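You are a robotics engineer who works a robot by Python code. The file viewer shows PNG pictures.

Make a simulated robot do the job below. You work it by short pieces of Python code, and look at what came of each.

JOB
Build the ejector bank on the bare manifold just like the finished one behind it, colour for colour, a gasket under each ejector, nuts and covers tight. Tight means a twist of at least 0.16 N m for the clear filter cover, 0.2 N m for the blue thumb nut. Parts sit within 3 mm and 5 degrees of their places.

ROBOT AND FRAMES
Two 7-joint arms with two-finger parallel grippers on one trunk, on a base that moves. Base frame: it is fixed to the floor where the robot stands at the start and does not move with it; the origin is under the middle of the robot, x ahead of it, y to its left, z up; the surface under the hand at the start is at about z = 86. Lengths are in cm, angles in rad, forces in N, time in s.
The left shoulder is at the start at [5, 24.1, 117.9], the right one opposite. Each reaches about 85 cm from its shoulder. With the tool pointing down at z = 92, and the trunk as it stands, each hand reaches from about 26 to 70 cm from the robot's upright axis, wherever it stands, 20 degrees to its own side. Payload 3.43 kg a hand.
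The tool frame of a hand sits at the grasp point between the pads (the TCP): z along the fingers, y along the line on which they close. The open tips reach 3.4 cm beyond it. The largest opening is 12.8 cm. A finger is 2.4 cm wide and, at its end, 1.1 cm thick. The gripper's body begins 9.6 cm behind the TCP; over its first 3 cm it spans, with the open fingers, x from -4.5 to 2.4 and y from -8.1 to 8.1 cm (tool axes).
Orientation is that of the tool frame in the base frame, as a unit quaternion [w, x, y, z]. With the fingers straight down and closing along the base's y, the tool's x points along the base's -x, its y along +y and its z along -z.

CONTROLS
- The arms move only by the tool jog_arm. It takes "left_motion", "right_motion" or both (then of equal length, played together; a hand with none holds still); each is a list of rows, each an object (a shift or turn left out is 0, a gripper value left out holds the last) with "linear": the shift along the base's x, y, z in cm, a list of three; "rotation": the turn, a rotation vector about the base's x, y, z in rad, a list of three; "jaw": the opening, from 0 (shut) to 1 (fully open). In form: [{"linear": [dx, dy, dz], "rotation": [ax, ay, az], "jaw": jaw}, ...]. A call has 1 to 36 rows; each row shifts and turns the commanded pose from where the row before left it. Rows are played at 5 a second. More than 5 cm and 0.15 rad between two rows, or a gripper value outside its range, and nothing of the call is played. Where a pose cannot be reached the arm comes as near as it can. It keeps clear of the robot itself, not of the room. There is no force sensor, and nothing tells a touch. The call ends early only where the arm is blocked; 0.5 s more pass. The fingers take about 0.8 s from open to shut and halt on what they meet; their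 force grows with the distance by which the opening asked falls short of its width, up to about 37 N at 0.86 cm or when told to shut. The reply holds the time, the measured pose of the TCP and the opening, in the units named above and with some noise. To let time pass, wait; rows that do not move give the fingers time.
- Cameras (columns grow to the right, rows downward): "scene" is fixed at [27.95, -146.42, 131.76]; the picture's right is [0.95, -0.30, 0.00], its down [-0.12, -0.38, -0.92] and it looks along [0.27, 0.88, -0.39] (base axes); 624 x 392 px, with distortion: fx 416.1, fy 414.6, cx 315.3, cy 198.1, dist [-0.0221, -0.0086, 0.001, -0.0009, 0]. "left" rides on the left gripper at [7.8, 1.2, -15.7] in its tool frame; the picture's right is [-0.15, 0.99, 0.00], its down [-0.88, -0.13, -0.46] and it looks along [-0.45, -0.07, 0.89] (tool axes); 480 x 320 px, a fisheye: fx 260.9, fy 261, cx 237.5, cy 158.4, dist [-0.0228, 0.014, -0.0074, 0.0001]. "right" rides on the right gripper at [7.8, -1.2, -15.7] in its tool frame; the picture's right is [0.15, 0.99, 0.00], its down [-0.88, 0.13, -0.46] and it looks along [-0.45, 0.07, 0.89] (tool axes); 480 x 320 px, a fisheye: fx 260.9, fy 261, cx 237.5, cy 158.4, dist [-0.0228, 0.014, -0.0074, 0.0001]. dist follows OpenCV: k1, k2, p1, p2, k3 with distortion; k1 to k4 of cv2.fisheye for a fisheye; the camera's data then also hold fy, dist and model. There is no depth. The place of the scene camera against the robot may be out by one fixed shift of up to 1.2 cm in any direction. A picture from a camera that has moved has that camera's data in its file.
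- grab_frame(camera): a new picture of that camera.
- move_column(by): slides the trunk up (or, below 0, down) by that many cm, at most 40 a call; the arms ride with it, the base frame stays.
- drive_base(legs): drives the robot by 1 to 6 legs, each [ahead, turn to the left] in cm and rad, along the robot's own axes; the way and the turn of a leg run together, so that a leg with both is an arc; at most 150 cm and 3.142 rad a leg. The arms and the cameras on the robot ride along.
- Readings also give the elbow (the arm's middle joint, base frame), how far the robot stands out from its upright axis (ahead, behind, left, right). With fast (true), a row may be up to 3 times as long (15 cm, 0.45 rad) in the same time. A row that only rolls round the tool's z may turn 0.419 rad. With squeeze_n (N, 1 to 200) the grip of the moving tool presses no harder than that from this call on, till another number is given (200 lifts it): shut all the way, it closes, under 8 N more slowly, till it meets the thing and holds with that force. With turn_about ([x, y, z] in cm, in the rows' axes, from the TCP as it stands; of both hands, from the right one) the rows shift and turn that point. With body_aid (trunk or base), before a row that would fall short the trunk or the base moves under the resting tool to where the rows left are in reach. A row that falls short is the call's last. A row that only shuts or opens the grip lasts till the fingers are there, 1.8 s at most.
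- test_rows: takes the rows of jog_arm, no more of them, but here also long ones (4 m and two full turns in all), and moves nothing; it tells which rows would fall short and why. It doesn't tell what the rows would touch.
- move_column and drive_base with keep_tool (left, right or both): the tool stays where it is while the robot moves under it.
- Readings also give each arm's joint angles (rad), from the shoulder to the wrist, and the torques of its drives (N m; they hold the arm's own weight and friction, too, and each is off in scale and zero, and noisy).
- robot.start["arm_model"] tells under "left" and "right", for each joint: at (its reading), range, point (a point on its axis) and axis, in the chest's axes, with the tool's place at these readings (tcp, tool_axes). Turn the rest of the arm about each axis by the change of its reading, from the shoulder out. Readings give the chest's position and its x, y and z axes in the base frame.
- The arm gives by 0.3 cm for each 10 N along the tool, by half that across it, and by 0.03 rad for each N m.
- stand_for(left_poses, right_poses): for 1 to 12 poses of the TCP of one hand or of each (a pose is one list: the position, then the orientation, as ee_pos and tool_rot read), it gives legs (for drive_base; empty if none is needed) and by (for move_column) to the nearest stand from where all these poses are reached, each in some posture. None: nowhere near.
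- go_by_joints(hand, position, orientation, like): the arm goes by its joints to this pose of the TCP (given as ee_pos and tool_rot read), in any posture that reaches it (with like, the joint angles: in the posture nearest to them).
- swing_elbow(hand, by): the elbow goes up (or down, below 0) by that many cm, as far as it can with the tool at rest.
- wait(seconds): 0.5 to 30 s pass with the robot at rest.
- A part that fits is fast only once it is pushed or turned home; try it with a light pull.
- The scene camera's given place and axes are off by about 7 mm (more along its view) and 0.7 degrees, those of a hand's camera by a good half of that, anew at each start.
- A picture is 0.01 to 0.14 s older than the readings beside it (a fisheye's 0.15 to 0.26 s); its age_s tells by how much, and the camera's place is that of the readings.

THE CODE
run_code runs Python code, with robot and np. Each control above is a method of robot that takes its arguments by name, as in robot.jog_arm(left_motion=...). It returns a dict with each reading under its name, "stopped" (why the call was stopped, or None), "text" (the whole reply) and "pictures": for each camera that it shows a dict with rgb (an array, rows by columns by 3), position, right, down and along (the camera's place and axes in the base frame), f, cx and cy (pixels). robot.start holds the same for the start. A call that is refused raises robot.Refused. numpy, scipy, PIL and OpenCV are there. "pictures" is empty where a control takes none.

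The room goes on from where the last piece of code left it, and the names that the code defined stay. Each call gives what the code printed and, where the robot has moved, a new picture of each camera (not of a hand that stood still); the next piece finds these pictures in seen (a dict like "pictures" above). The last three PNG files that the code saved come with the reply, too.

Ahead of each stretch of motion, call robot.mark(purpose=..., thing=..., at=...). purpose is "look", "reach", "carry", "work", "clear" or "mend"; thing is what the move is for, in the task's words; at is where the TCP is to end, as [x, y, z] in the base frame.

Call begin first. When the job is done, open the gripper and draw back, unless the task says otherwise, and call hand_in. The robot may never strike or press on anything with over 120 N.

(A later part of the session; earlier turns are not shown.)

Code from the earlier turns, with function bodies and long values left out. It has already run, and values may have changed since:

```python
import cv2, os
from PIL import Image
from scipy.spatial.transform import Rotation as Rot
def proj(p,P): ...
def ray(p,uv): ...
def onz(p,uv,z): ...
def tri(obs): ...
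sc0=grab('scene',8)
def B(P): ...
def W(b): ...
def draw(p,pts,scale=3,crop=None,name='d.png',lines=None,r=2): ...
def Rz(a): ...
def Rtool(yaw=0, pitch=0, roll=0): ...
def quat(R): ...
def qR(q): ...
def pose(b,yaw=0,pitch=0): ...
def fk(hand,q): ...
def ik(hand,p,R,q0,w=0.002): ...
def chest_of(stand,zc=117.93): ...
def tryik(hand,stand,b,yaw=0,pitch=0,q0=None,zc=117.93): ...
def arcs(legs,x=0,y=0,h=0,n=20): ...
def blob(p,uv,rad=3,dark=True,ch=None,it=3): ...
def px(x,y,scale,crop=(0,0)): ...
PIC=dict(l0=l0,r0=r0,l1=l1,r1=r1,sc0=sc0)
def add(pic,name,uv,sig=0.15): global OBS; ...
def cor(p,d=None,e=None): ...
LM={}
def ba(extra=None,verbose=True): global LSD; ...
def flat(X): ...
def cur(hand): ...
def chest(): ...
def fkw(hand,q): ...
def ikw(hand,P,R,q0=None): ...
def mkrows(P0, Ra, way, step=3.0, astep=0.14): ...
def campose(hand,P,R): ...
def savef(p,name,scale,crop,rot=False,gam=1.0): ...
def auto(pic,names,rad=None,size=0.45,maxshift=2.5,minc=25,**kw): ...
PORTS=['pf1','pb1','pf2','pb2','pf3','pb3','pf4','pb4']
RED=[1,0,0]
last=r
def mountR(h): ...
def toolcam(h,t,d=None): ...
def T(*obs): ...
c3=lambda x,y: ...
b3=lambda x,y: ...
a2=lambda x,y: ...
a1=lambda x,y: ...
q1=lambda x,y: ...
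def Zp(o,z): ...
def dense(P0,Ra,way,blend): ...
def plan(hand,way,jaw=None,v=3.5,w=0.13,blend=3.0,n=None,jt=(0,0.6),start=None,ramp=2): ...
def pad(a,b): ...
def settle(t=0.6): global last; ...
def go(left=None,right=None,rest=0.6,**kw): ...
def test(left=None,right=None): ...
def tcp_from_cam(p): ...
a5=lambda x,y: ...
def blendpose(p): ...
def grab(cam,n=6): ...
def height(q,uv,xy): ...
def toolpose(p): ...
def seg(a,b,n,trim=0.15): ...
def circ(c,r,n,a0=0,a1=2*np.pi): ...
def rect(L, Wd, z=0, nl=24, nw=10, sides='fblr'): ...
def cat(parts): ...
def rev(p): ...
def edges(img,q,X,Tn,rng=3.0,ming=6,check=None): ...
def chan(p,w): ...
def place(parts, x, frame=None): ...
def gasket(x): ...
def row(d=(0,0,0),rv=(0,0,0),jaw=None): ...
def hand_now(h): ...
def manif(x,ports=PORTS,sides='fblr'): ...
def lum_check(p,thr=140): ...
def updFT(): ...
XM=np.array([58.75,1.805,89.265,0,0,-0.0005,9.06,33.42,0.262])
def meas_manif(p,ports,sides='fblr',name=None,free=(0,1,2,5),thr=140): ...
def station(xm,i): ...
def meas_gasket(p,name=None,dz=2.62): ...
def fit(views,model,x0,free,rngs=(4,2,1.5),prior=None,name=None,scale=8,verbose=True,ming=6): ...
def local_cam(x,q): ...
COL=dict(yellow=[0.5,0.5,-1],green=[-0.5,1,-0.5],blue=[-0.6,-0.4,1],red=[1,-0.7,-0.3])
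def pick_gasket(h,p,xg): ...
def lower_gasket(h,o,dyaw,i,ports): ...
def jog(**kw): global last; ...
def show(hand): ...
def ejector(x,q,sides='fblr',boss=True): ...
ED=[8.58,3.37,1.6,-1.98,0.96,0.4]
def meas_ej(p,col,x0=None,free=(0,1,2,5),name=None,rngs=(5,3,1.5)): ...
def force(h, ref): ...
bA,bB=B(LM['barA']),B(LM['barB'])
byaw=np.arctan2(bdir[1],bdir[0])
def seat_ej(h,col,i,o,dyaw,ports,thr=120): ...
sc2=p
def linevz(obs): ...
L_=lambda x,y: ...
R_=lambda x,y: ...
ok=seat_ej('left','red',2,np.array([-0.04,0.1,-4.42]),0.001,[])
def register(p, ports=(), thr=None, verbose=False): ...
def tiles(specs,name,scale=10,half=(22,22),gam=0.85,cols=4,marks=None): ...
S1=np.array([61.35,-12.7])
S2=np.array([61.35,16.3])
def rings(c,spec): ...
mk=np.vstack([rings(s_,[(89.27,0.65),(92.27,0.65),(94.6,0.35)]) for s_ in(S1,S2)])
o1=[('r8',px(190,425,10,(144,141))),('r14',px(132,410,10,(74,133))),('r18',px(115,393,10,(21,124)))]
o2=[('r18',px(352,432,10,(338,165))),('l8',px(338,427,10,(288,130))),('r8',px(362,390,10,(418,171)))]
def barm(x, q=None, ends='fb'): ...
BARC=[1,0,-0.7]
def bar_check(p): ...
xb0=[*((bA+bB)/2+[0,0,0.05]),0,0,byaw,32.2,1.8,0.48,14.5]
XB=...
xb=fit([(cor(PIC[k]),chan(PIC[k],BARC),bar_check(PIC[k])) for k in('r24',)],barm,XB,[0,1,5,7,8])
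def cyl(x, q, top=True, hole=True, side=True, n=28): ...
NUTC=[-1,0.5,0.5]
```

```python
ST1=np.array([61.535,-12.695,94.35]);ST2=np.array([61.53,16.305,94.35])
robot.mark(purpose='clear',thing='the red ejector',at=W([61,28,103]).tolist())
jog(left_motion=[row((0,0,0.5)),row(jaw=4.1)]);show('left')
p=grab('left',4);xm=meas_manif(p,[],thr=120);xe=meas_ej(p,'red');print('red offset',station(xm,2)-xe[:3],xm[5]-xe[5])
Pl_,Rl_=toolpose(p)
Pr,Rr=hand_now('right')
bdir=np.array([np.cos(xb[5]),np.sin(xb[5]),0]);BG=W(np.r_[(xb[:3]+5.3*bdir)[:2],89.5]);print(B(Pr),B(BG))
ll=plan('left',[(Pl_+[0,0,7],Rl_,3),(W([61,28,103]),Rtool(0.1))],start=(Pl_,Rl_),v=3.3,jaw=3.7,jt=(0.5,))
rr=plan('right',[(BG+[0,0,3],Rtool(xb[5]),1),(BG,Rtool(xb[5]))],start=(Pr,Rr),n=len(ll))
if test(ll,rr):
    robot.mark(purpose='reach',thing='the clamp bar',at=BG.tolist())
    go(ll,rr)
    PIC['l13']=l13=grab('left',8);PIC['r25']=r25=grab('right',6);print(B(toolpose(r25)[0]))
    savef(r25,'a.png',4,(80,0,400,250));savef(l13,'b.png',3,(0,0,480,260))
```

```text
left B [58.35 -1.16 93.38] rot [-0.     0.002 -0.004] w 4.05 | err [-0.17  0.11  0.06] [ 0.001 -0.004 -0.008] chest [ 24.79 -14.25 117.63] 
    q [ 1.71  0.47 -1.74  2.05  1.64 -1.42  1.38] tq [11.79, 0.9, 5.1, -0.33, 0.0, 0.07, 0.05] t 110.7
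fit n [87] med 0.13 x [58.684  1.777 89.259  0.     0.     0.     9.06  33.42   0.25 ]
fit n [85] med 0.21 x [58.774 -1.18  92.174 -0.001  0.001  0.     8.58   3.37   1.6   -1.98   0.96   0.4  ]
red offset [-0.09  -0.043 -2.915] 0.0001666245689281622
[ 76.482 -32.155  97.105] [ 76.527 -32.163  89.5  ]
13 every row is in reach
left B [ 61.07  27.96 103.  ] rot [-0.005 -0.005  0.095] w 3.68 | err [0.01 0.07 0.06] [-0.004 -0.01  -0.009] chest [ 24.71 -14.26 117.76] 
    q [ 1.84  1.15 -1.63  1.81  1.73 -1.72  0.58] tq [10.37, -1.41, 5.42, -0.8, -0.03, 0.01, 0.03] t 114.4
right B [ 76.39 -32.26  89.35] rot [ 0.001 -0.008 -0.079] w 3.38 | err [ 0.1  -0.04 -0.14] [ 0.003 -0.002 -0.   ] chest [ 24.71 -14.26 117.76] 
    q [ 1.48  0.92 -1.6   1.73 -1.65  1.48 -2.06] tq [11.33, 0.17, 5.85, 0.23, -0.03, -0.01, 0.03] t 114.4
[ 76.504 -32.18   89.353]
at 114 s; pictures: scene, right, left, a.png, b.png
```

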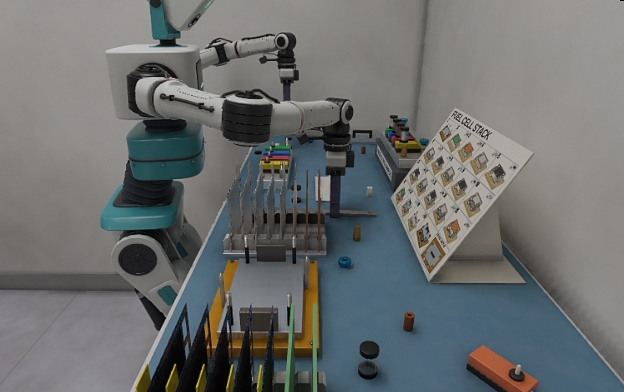

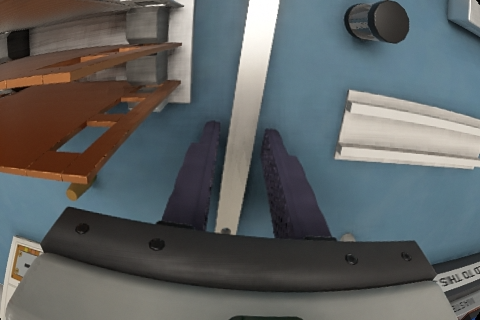

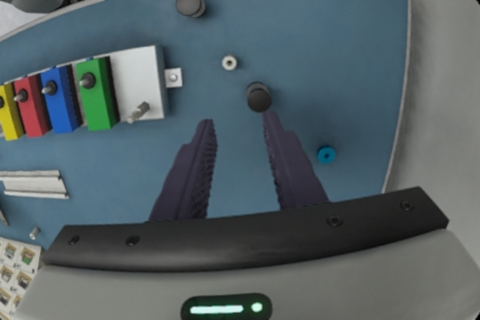

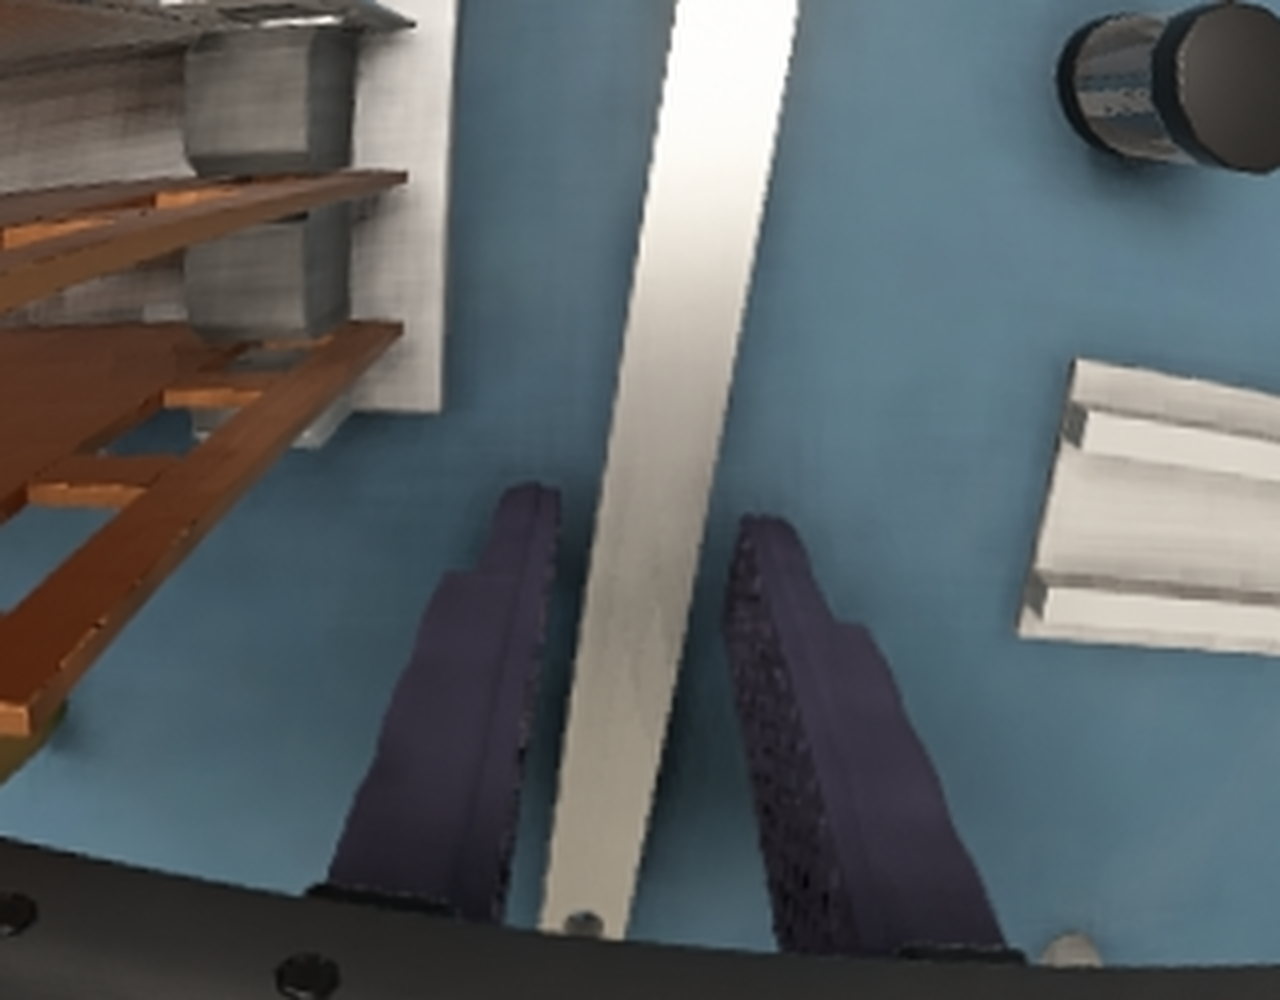

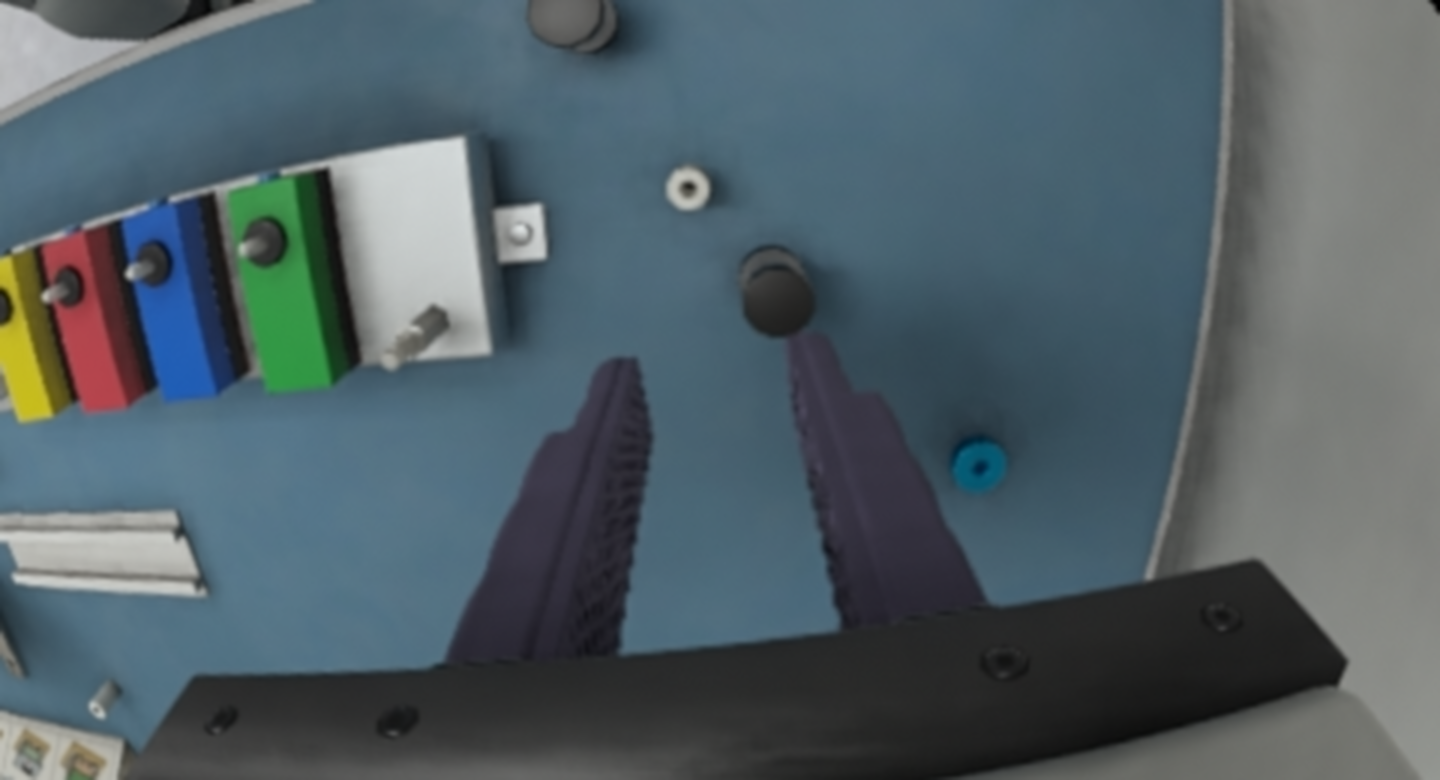

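```python
def barm(x,q=None,ends='',holes=(1,)):
    L,Wd,hr,hs=x[6:10]
    parts=rect(L,Wd,0,nl=70,nw=5,sides='lr'+ends)+[rev(circ((a*hs,0,0),hr,16)) for a in holes]
    return place(cat(parts),x)
def body_mask(p):
    # true where the gripper's body hides the view
    h=p['cam']
    xs,ys=([42,68,160,240,330,416,434],[250,206,224,233,238,240,272]) if h=='right' else ([43,63,150,240,330,418,449],[257,225,221,215,202,186,221])
    return lambda e: e[1]>np.interp(e[0],xs[1:-1],ys[1:-1])-1.2
def bar_check(p):
    g=p['f32'];bm=body_mask(p)
    def c(e,n):
        a=g[int(round(e[1]-2*n[1])),int(round(e[0]-2*n[0]))];return a[0]>a[2]-5 and a.min()>70 and not bm(e)
    return c
x0=XB.copy();x0[7:10]=[2.005,0.44,14.5]
xb1=fit([(cor(r25),chan(r25,BARC),bar_check(r25))],barm,x0,[0,1,5],name='a.png',scale=4)
Pt,Rt=toolpose(r25);print('in tool',Rt.T@(W(xb1[:3])-Pt))
ref=last['right_joint torques']
robot.mark(purpose='carry',thing='the clamp bar',at=W([61.53,-3.5,95.4]).tolist())
go(right=[row((0,0,0.08)),row(jaw=0),row((0,0,0.4)),row((0,0,0.8)),row((0,0,0.8))],squeeze_n=200);print(force('right',ref))
PIC['r26']=r26=grab('right',6);x0=xb1.copy();x0[2]+=2.05
xb2=fit([(cor(r26),chan(r26,BARC),bar_check(r26))],barm,x0,[0,1,2,4,5],name='b.png',scale=4,rngs=(5,3,1.5))
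Pt,Rt=toolpose(r26);print('in tool',Rt.T@(W(xb2[:3])-Pt))
p=grab('scene',4);savef(p,'c.png',10,(250,180,400,230),gam=0.8)
```

```text
fit n [90] med 0.14 x [ 71.197 -31.791  87.073   0.      0.     -0.08   32.327   2.005   0.44   14.5  ]
in tool [ 5.337 -0.029  2.242]
right B [ 76.5  -32.24  91.42] rot [-0.001 -0.006 -0.083] w 1.93 | err [ 0.21 -0.02 -0.15] [ 0.001 -0.001 -0.004] chest [ 24.74 -14.27 117.76] 
    q [ 1.51  0.92 -1.58  1.74 -1.62  1.52 -2.06] tq [12.54, 0.1, 6.84, 0.21, 0.12, 0.06, 0.05] t 117.1
(array([ 0.2,  0. , -3.3]), array([-0.02, -0.12,  0.02]))
fit n [83] med 0.13 x [ 72.188 -31.754  88.799   0.      0.05   -0.078  32.327   2.005   0.44   14.5  ]
in tool [4.451 0.011 2.618]
at 117 s; pictures: scene, right, a.png, b.png, c.png
```

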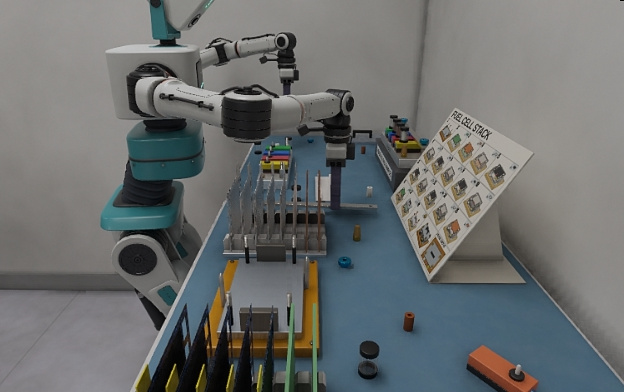

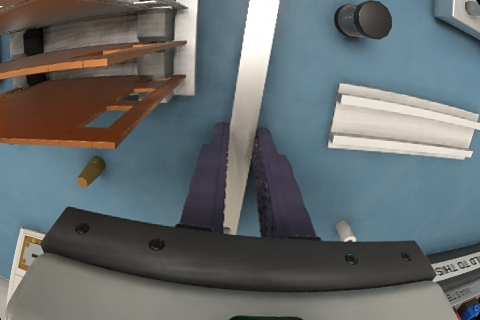

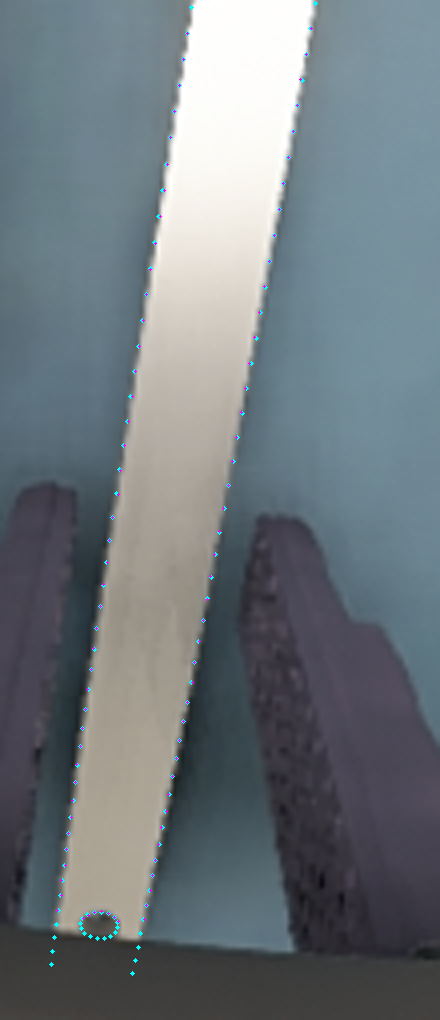

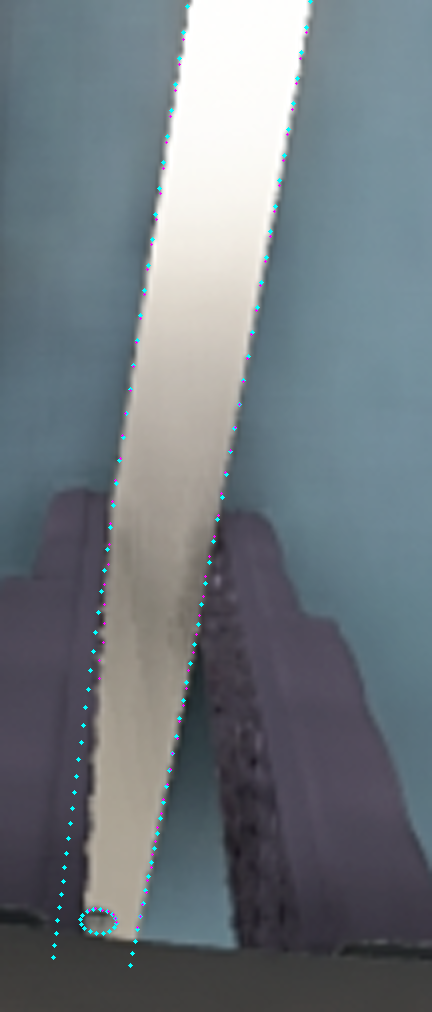

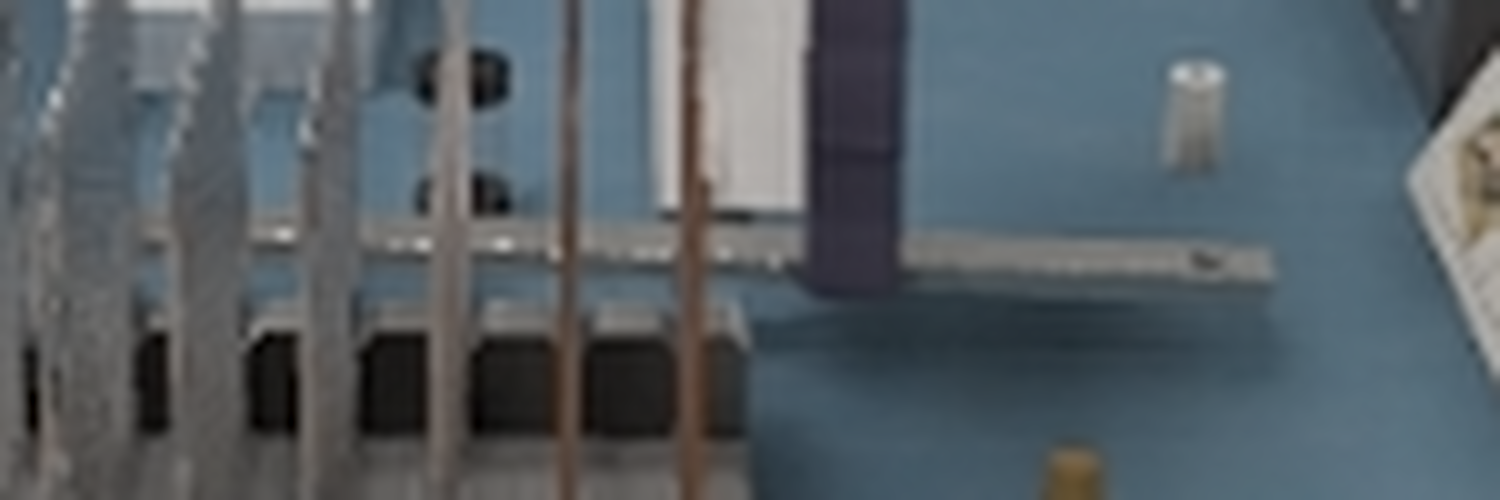

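```python
sc3=grab('scene',6)
def topedge(p,x0,x1,y0,y1):
    g=(p['f32'][y0:y1,x0:x1]@np.array([1,0,-1.])).mean(1);d=np.diff(g);j=d.argmax();w=np.clip(d[max(0,j-1):j+2],0,None)
    return y0+0.5+(w@np.arange(max(0,j-1),j+2))/w.sum()
for x0,x1 in[(277,279),(287,291),(299,304),(345,350),(362,367),(373,376)]:
    print(x0,round(topedge(sc0,x0,x1,205,216),2) if 'f32' in sc0 else round(topedge(sc2,x0,x1,205,216),2),round(topedge(sc3,x0,x1,198,209),2))
def isfinger(b): return (b[0]>b[1]+1.5) and (b[2]>b[1]+3) and b.max()<140
def bar_check(p):
    g=cv2.blur(p['f32'],(2,2));bm=body_mask(p)
    def c(e,n):
        a=g[int(round(e[1]-2*n[1])),int(round(e[0]-2*n[0]))];b=g[int(round(e[1]+3.5*n[1])),int(round(e[0]+3.5*n[0]))]
        return a[0]>a[2]-5 and a.min()>70 and not bm(e) and not(e[1]>140 and e[0]<np.interp(e[1],[140,235],[240,224]) and n[0]<-0.8)
    return c
x0=xb1.copy();x0[2]+=2.05;x0[0]+=0.1
xb2=fit([(cor(r26),chan(r26,BARC),bar_check(r26))],barm,x0,[0,1,5],name='b.png',scale=4,rngs=(4,2,1.5))
Pt,Rt=toolpose(r26);print('in tool',Rt.T@(W(xb2[:3])-Pt),B(Pt))
```

```text
277 206.71 200.38
287 207.49 200.65
299 207.64 201.32
345 209.55 202.68
362 210.41 203.5
373 210.7 204.26
fit n [70] med 0.21 x [ 71.225 -31.702  89.123   0.      0.     -0.085  32.327   2.005   0.44   14.5  ]
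in tool [ 5.412 -0.018  2.288] [ 76.606 -32.135  91.444]
at 117 s; pictures: b.png
```

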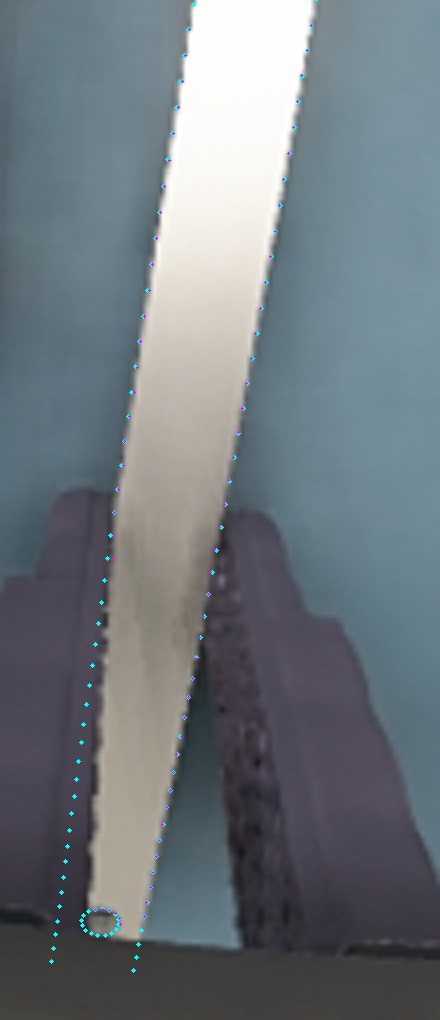

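```python
BIN=np.array([5.37,-0.02,2.27])
Rg=Rz(-np.pi/2-xb2[5])@Rt
rvt=Rot.from_matrix(Rt@Rtool(-0.083).T).as_rotvec();print('tilt now',B(rvt))
Rg=Rtool(-np.pi/2+(-0.083-xb2[5]))
tgt=W([61.532,1.805,95.65])-Rg@BIN
rr=plan('right',[(Pt+[0,0,9.3],Rt,3),(tgt+[0,0,3],Rg,2),(tgt,Rg)],start=(Pt,Rt),v=2.8,w=0.12,ramp=3)
if test(right=rr):
    go(right=rr,rest=1.0)
    PIC['r27']=r27=grab('right',6);PIC['l14']=l14=grab('left',8);print(B(toolpose(r27)[0]))
    savef(r27,'a.png',4,(80,0,400,250));savef(l14,'b.png',7,(0,30,200,170))
```

```text
tilt now [-0.001 -0.006 -0.001]
20 every row is in reach
right B [61.22 -3.71 98.09] rot [-0.003  0.002 -1.568] w 1.93 | err [-0.03 -0.06  0.04] [-0.001  0.001 -0.004] chest [ 24.81 -14.29 117.57] 
    q [ 1.73  0.13 -1.61  1.7  -1.42  1.54  0.17] tq [12.69, 0.95, 7.06, -1.28, -0.08, -0.21, 0.05] t 122.4
[61.446 -3.686 98.041]
at 122 s; pictures: scene, right, a.png, b.png
```

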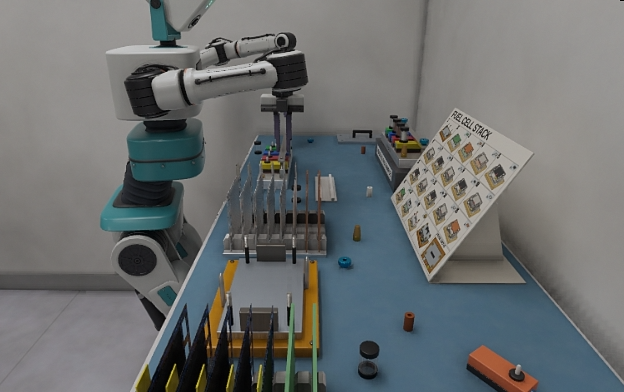

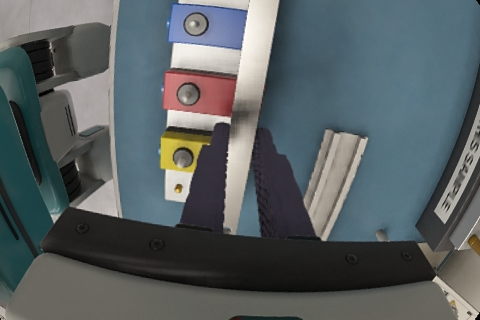

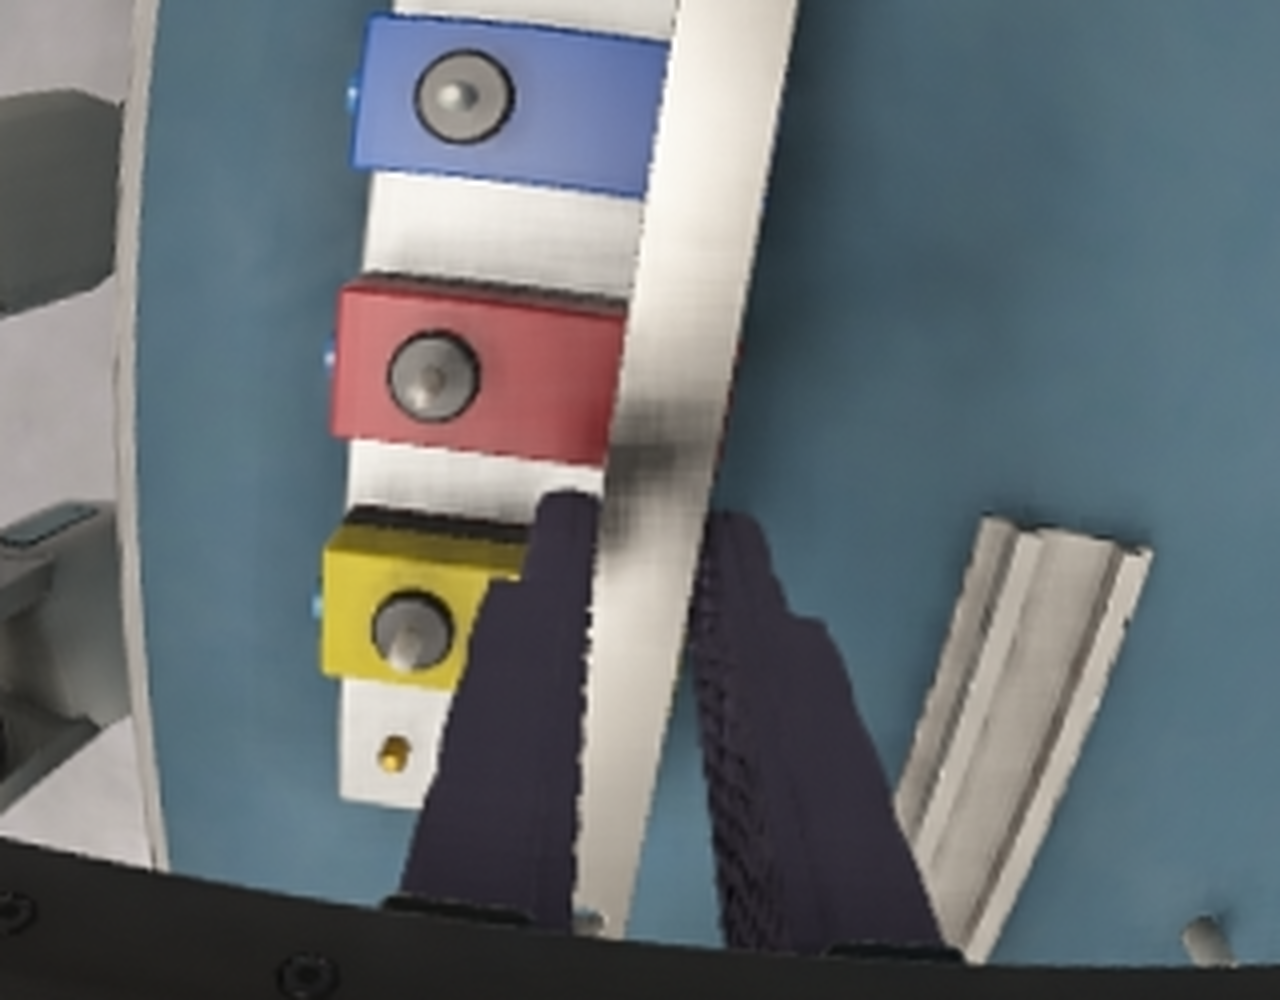

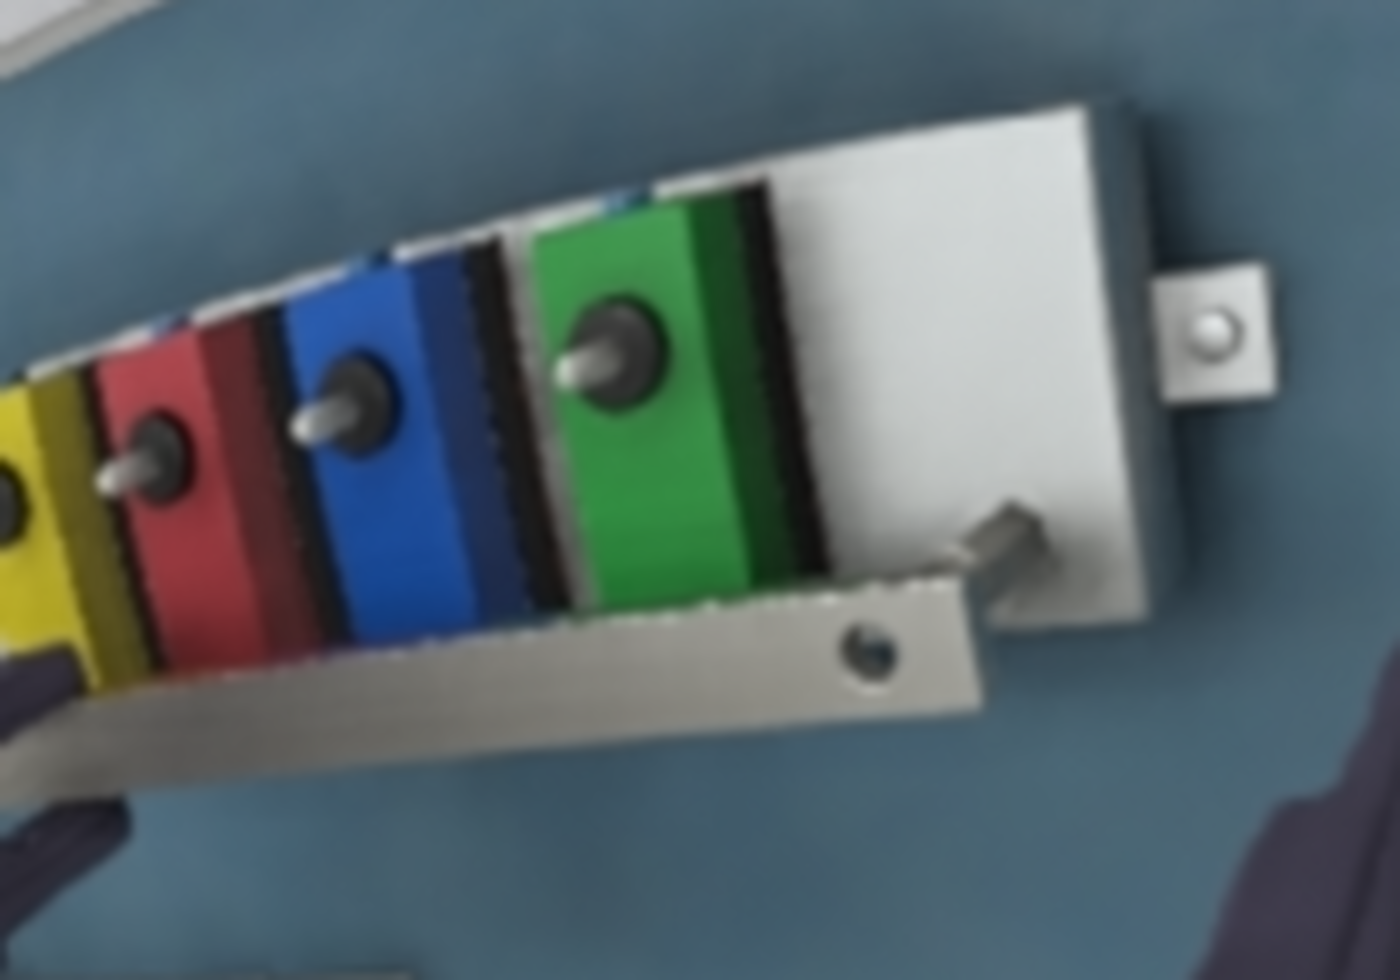

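```python
EJN=['yellow','red','blue','green'];EOFF={c:np.zeros(3) for c in EJN}
def ejpose(x,i):
    R=Rot.from_euler('xyz',x[3:6]);o=EOFF[EJN[i]]
    return np.r_[x[:3]+R.apply([o[0],6.0*i-9+o[1],3.0]),x[3],x[4],x[5]+o[2],ED]
def col_check(p,col,thr=25):
    g=cv2.blur(p['f32']@np.array(COL[col],np.float32),(2,2));bm=body_mask(p)
    def c(e,n): return g[int(round(e[1]-2.2*n[1])),int(round(e[0]-2.2*n[0]))]>thr and not bm(e)
    return c
def asm_views(p,cols=EJN,thr=None):
    thr=thr or(120 if p['cam']=='left' else 140)
    vs=[(dict(cor(p),tag='m'),chan(p,RED),lum_check(p,thr))]
    for c in cols: vs.append((dict(cor(p),tag=c),chan(p,COL[c]),col_check(p,c,dict(yellow=35,red=25,blue=45,green=22)[c])))
    return vs
def asm(x,q):
    if q['tag']=='m': return manif(x,[])
    return ejector(ejpose(x,EJN.index(q['tag'])),q)
def shift_cam(p,xm):
    q=cor(p);Rd=Rz(XM[5]-xm[5]);newpos=W(XM[:3])+Rd@(q['position']-W(xm[:3]))
    e=p.get('e',np.zeros(6)).copy();e[3:]+=newpos-q['position'];e[:3]=Rot.from_matrix(Rd@Rot.from_rotvec(e[:3]).as_matrix()).as_rotvec();p['e']=e
def reg(p,cols=EJN,name=None,verbose=True,sig=0.08,rngs=(4,2,1.5)):
    pr=lambda y:np.r_[(y[:3]-XM[:3])/sig,(y[5]-XM[5])/0.002]*0.35
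    xm=fit(asm_views(p,cols),asm,XM,(0,1,2,5),prior=pr,name=name,scale=4,verbose=verbose,rngs=rngs);shift_cam(p,xm);return xm
reg(r27,EJN[:3],'a.png');reg(l14,EJN[1:],'b.png');reg(l13,EJN[1:]);print(r27['e'],l14['e'],l13['e'])
def barm2(x,q): return barm(x,q,ends='f' if q['cam']=='left' else '',holes=(-1,) if q['cam']=='left' else (1,))
def barch(p):
    return chan(p,[0.6,0.2,-0.45])
def bar_check_r(p):
    bm=body_mask(p);return lambda e,n: (not bm(e)) and not(n[0]<-0.8 and (e[1]>135 or 50<e[1]<68 or e[1]<10 or 108<e[1]<125))
def bar_check_l(p):
    return lambda e,n: e[0]>22 and not(n[1]<-0.7)
Pt,Rt=toolpose(r27);x0=np.r_[B(Pt+Rt@BIN),0,0,-np.pi/2,XB[6],2.005,0.44,14.5];print('predicted',x0[:3])
def meas_bar(pr,pl,x0,name=None):
    Pt,Rt=toolpose(pr)
    def prior(y):
        loc=Rt.T@(W(y[:3])-Pt)-BIN;return np.r_[loc[0]/0.08,loc[2]/0.1,y[4]/0.012]*0.35
    xb=fit([(cor(pr),barch(pr),bar_check_r(pr)),(cor(pl),barch(pl),bar_check_l(pl))],barm2,x0,[0,1,2,4,5],name=name,scale=4,prior=prior)
    R=Rot.from_euler('xyz',xb[3:6]);hA=xb[:3]+R.apply([-14.5,0,0]);hB=xb[:3]+R.apply([14.5,0,0])
    print('stud2-holeA',ST2-hA,'stud1-holeB',ST1-hB,'in tool',Rt.T@(W(xb[:3])-Pt));return xb,hA,hB
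xb3,hA,hB=meas_bar(r27,l14,x0,'c.png')
```

```text
fit n [54, 53, 57, 43] med 0.39 x [58.613  1.632 89.231  0.     0.     0.     9.06  33.42   0.262]
fit n [39, 63, 47, 64] med 0.25 x [58.816  1.897 89.321  0.     0.     0.     9.06  33.42   0.262]
fit n [42, 81, 68, 86] med 0.23 x [58.792  1.861 89.347  0.     0.    -0.001  9.06  33.42   0.262]
[ 0.     0.    -0.001  0.184  0.124  0.034] [ 0.     0.    -0.001 -0.064 -0.072 -0.056] [ 0.     0.     0.    -0.063 -0.041 -0.082]
predicted [61.543  1.859 95.814]
fit n [59, 52] med 0.14 x [61.586  1.474 95.202  0.    -0.002 -1.57  32.327  2.005  0.44  14.5  ]
stud2-holeA [-0.046  0.331 -0.829] stud1-holeB [-0.061  0.331 -0.875] in tool [4.984 0.025 2.881]
at 122 s; pictures: b.png, c.png
```

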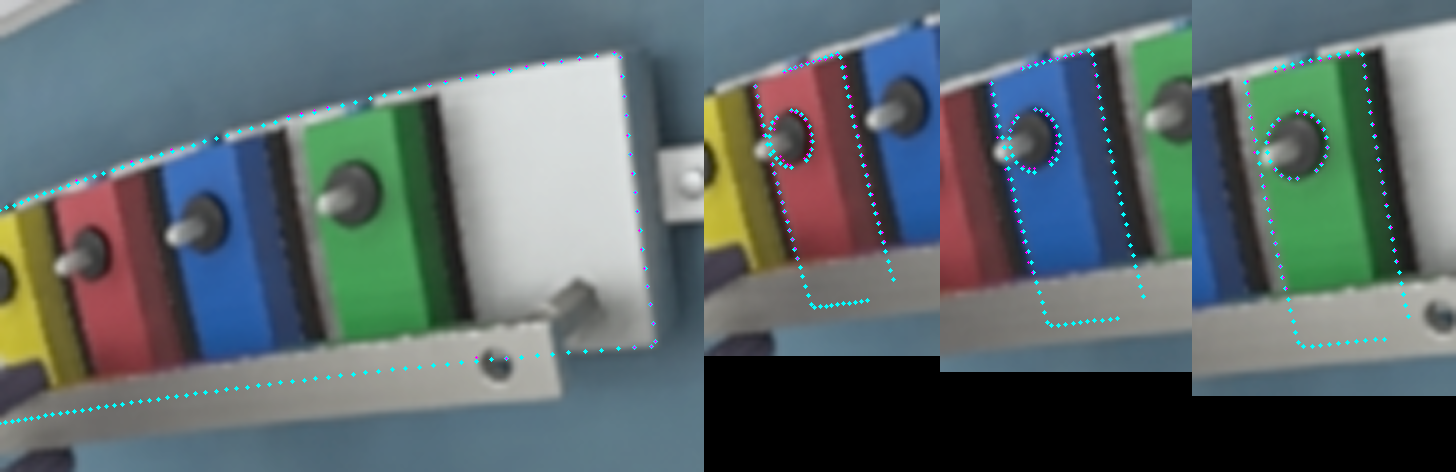

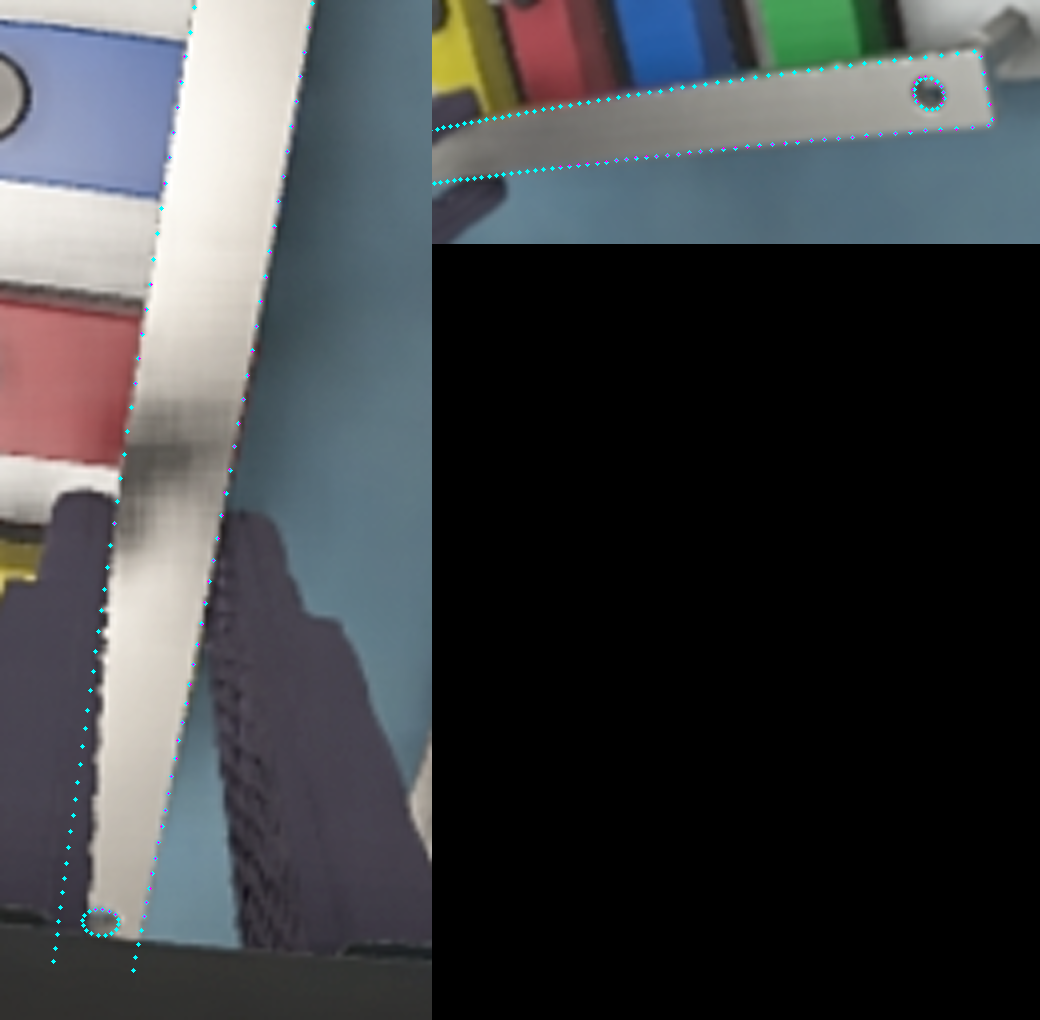

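```python
q=cor(r27)
pts=np.vstack([asm(XM,dict(q,tag=t))[0] for t in['m']+EJN[:3]])
draw(q,pts,6,(150,0,300,240),'r_a.png',r=1)
ql=cor(l14)
hAuv=px(870,652,7,(0,30))
for z in(95.2,95.5,95.8): 
    x0_=np.r_[x0[:2],z,x0[3:]]
    xl=fit([(ql,barch(l14),bar_check_l(l14))],barm2,x0_,[0,1,5],verbose=False,rngs=(6,3,1.5));xr=fit([(q,barch(r27),bar_check_r(r27))],barm2,x0_,[0,1,5],verbose=False,rngs=(6,3,1.5))
    print(z,'left',xl[:6],'right',xr[:6],'holeA by ray',B(onz(ql,hAuv,z)[0]))
savef(r27,'r_b.png',16,(205,215,255,245));savef(r26,'r_c.png',16,(205,215,255,245))
print(B(toolpose(r27)[0]),B(Rot.from_matrix(toolpose(r27)[1]@Rtool(-np.pi/2).T).as_rotvec()))
```

```text
95.2 left [61.567  1.486 95.2    0.     0.    -1.571] right [61.589  1.449 95.2    0.     0.    -1.57 ] holeA by ray [61.538 16.003 95.2  ]
95.5 left [61.455  1.633 95.5    0.     0.    -1.571] right [61.555  1.72  95.5    0.     0.    -1.57 ] holeA by ray [61.44  16.158 95.5  ]
95.8 left [61.343  1.78  95.8    0.     0.    -1.572] right [61.527  1.991 95.8    0.     0.    -1.571] holeA by ray [61.342 16.313 95.8  ]
[61.58  -3.514 98.075] [0.002 0.004 0.002]
at 122 s; pictures: r_a.png, r_b.png, r_c.png
```

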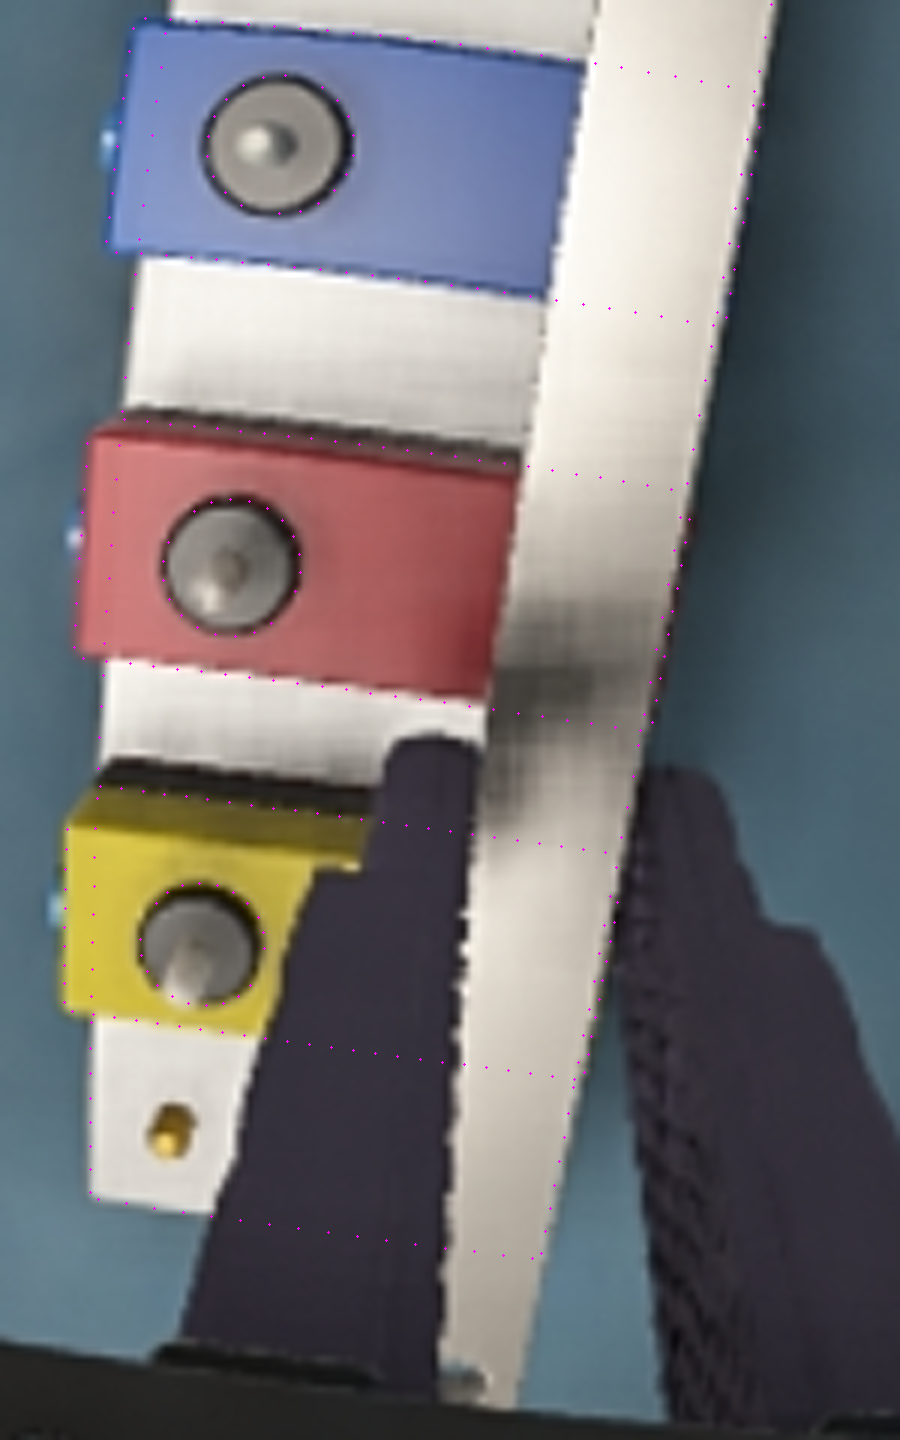

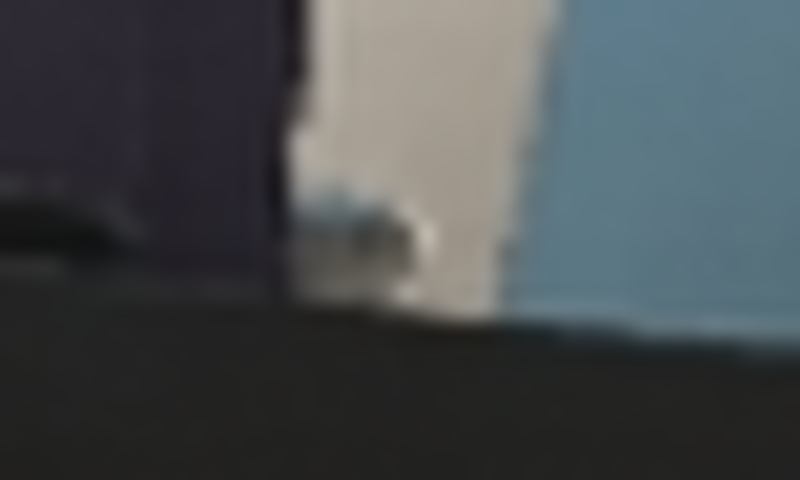

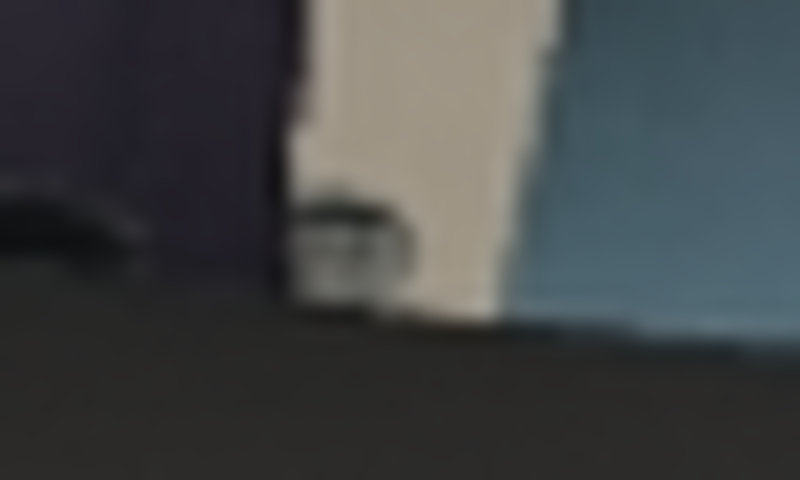

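```python
def bar_state(tag=''):
    pr=grab('right',5);pl=grab('left',6)
    reg(pr,EJN[:3],verbose=False,sig=0.15);reg(pl,EJN[1:],verbose=False)
    Pt,Rt=toolpose(pr);zc=cur('right')[0][2]-2.4
    x0_=np.r_[B(Pt+Rt@[5.23,-0.02,2.35]),0,0,-np.pi/2,XB[6],2.005,0.44,14.5]
    xr=fit([(cor(pr),barch(pr),bar_check_r(pr))],barm2,x0_,[1,0,5],verbose=False,rngs=(4,2,1.5))
    x0_[2]=zc-0.1;xl=fit([(cor(pl),barch(pl),bar_check_l(pl))],barm2,x0_,[0,1,5],verbose=False,rngs=(5,3,1.5))
    for nm,x in(('right',xr),('left',xl)):
        R=Rot.from_euler('xyz',x[3:6]);print(nm,'A',(ST2-(x[:3]+R.apply([-14.5,0,0]))).round(2),'B',(ST1-(x[:3]+R.apply([14.5,0,0]))).round(2))
    print('tool',B(Pt),'e',pr['e'][3:].round(2))
    savef(pl,'b.png',9,(60,70,190,160));return pr,pl
_=bar_state()
ref=last['right_joint torques']
go(right=[row((0.05,0.1,-0.12)),row((0,0,-0.13))])
pr,pl=bar_state();print(force('right',ref))
```

```text
right A [-0.01 -0.13 -1.38] B [ 0.01 -0.13 -1.38]
left A [ 0.1   0.13 -1.24] B [ 0.13  0.13 -1.24]
tool [61.579 -3.513 98.076] e [0.18 0.12 0.03]
right B [61.39 -3.43 97.77] rot [-0.003  0.002 -1.568] w 1.93 | err [ 0.09  0.12 -0.03] [-0.001  0.001 -0.004] chest [ 24.82 -14.3  117.57] 
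    q [ 1.72  0.13 -1.61  1.69 -1.42  1.53  0.17] tq [13.14, 1.14, 7.09, -1.24, -0.08, -0.23, 0.03] t 123.8
right A [ 0.   -0.14 -0.97] B [ 0.03 -0.14 -0.97]
left A [ 0.08  0.04 -0.92] B [ 0.08  0.04 -0.92]
tool [61.553 -3.462 97.674] e [ 0.03  0.05 -0.05]
(array([-0. ,  0.3, -0.4]), array([-0.08, -0.01, -0.02]))
at 124 s; pictures: scene, b.png
```

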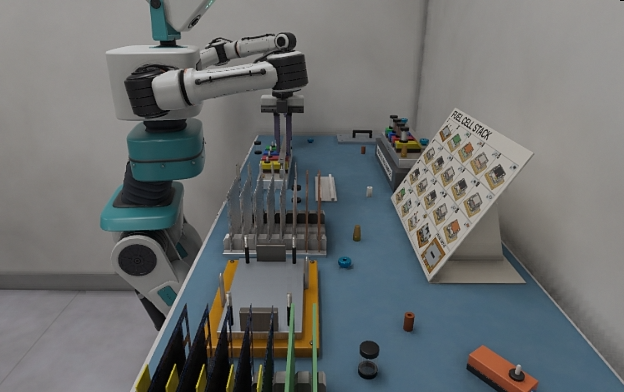

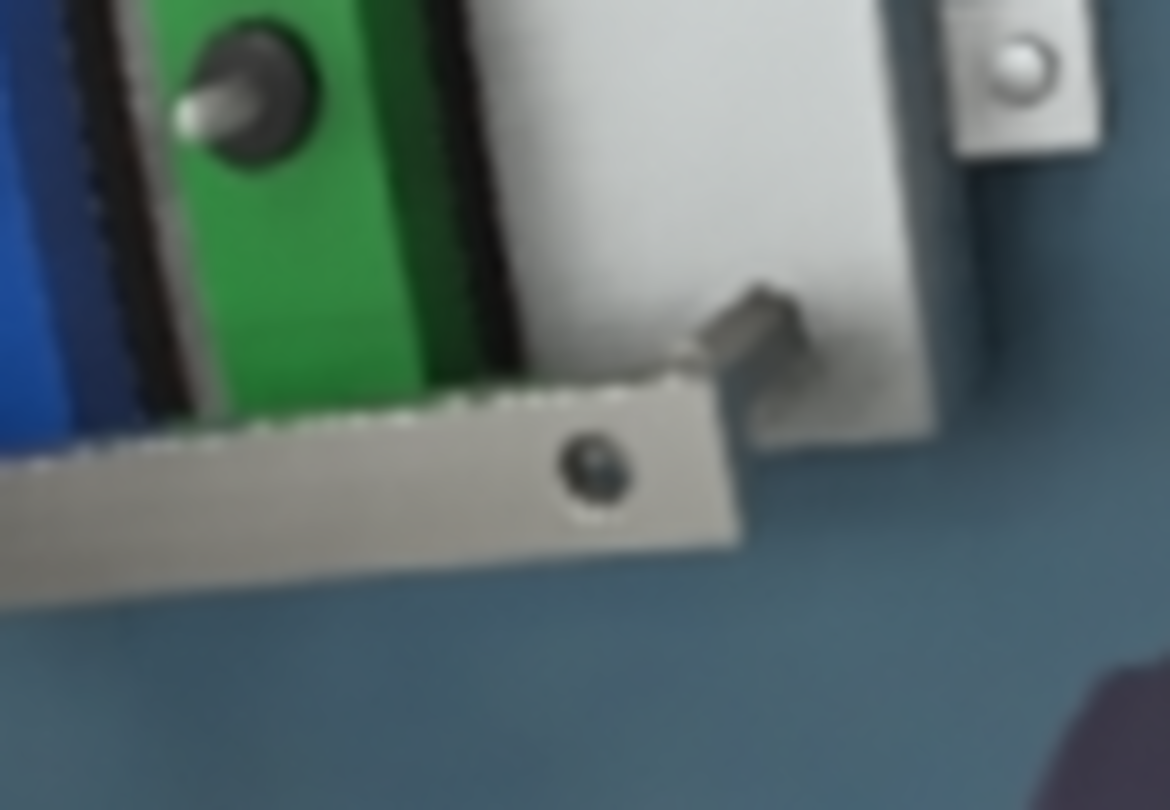

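```python
go(right=[row((0.03,0,-0.15)),row((0,0,-0.2)),row((0,0,-0.2)),row((0,0,-0.15))])
pr,pl=bar_state();print(force('right',ref))
```

```text
right B [61.5  -3.47 97.15] rot [-0.003  0.002 -1.568] w 1.93 | err [0.17 0.08 0.05] [-0.001  0.001 -0.004] chest [ 24.81 -14.29 117.57] 
    q [ 1.71  0.13 -1.62  1.7  -1.44  1.52  0.17] tq [13.11, 1.18, 7.13, -1.16, -0.14, -0.23, 0.04] t 125.6
right A [-0.08 -0.23 -0.34] B [-0.06 -0.23 -0.34]
left A [ 0.06 -0.01 -0.3 ] B [ 0.08 -0.01 -0.3 ]
tool [61.646 -3.412 97.049] e [ 0.16  0.15 -0.01]
(array([ 0.1,  0.3, -0.4]), array([-0.11,  0.07, -0.01]))
at 126 s; pictures: scene, right, b.png
```

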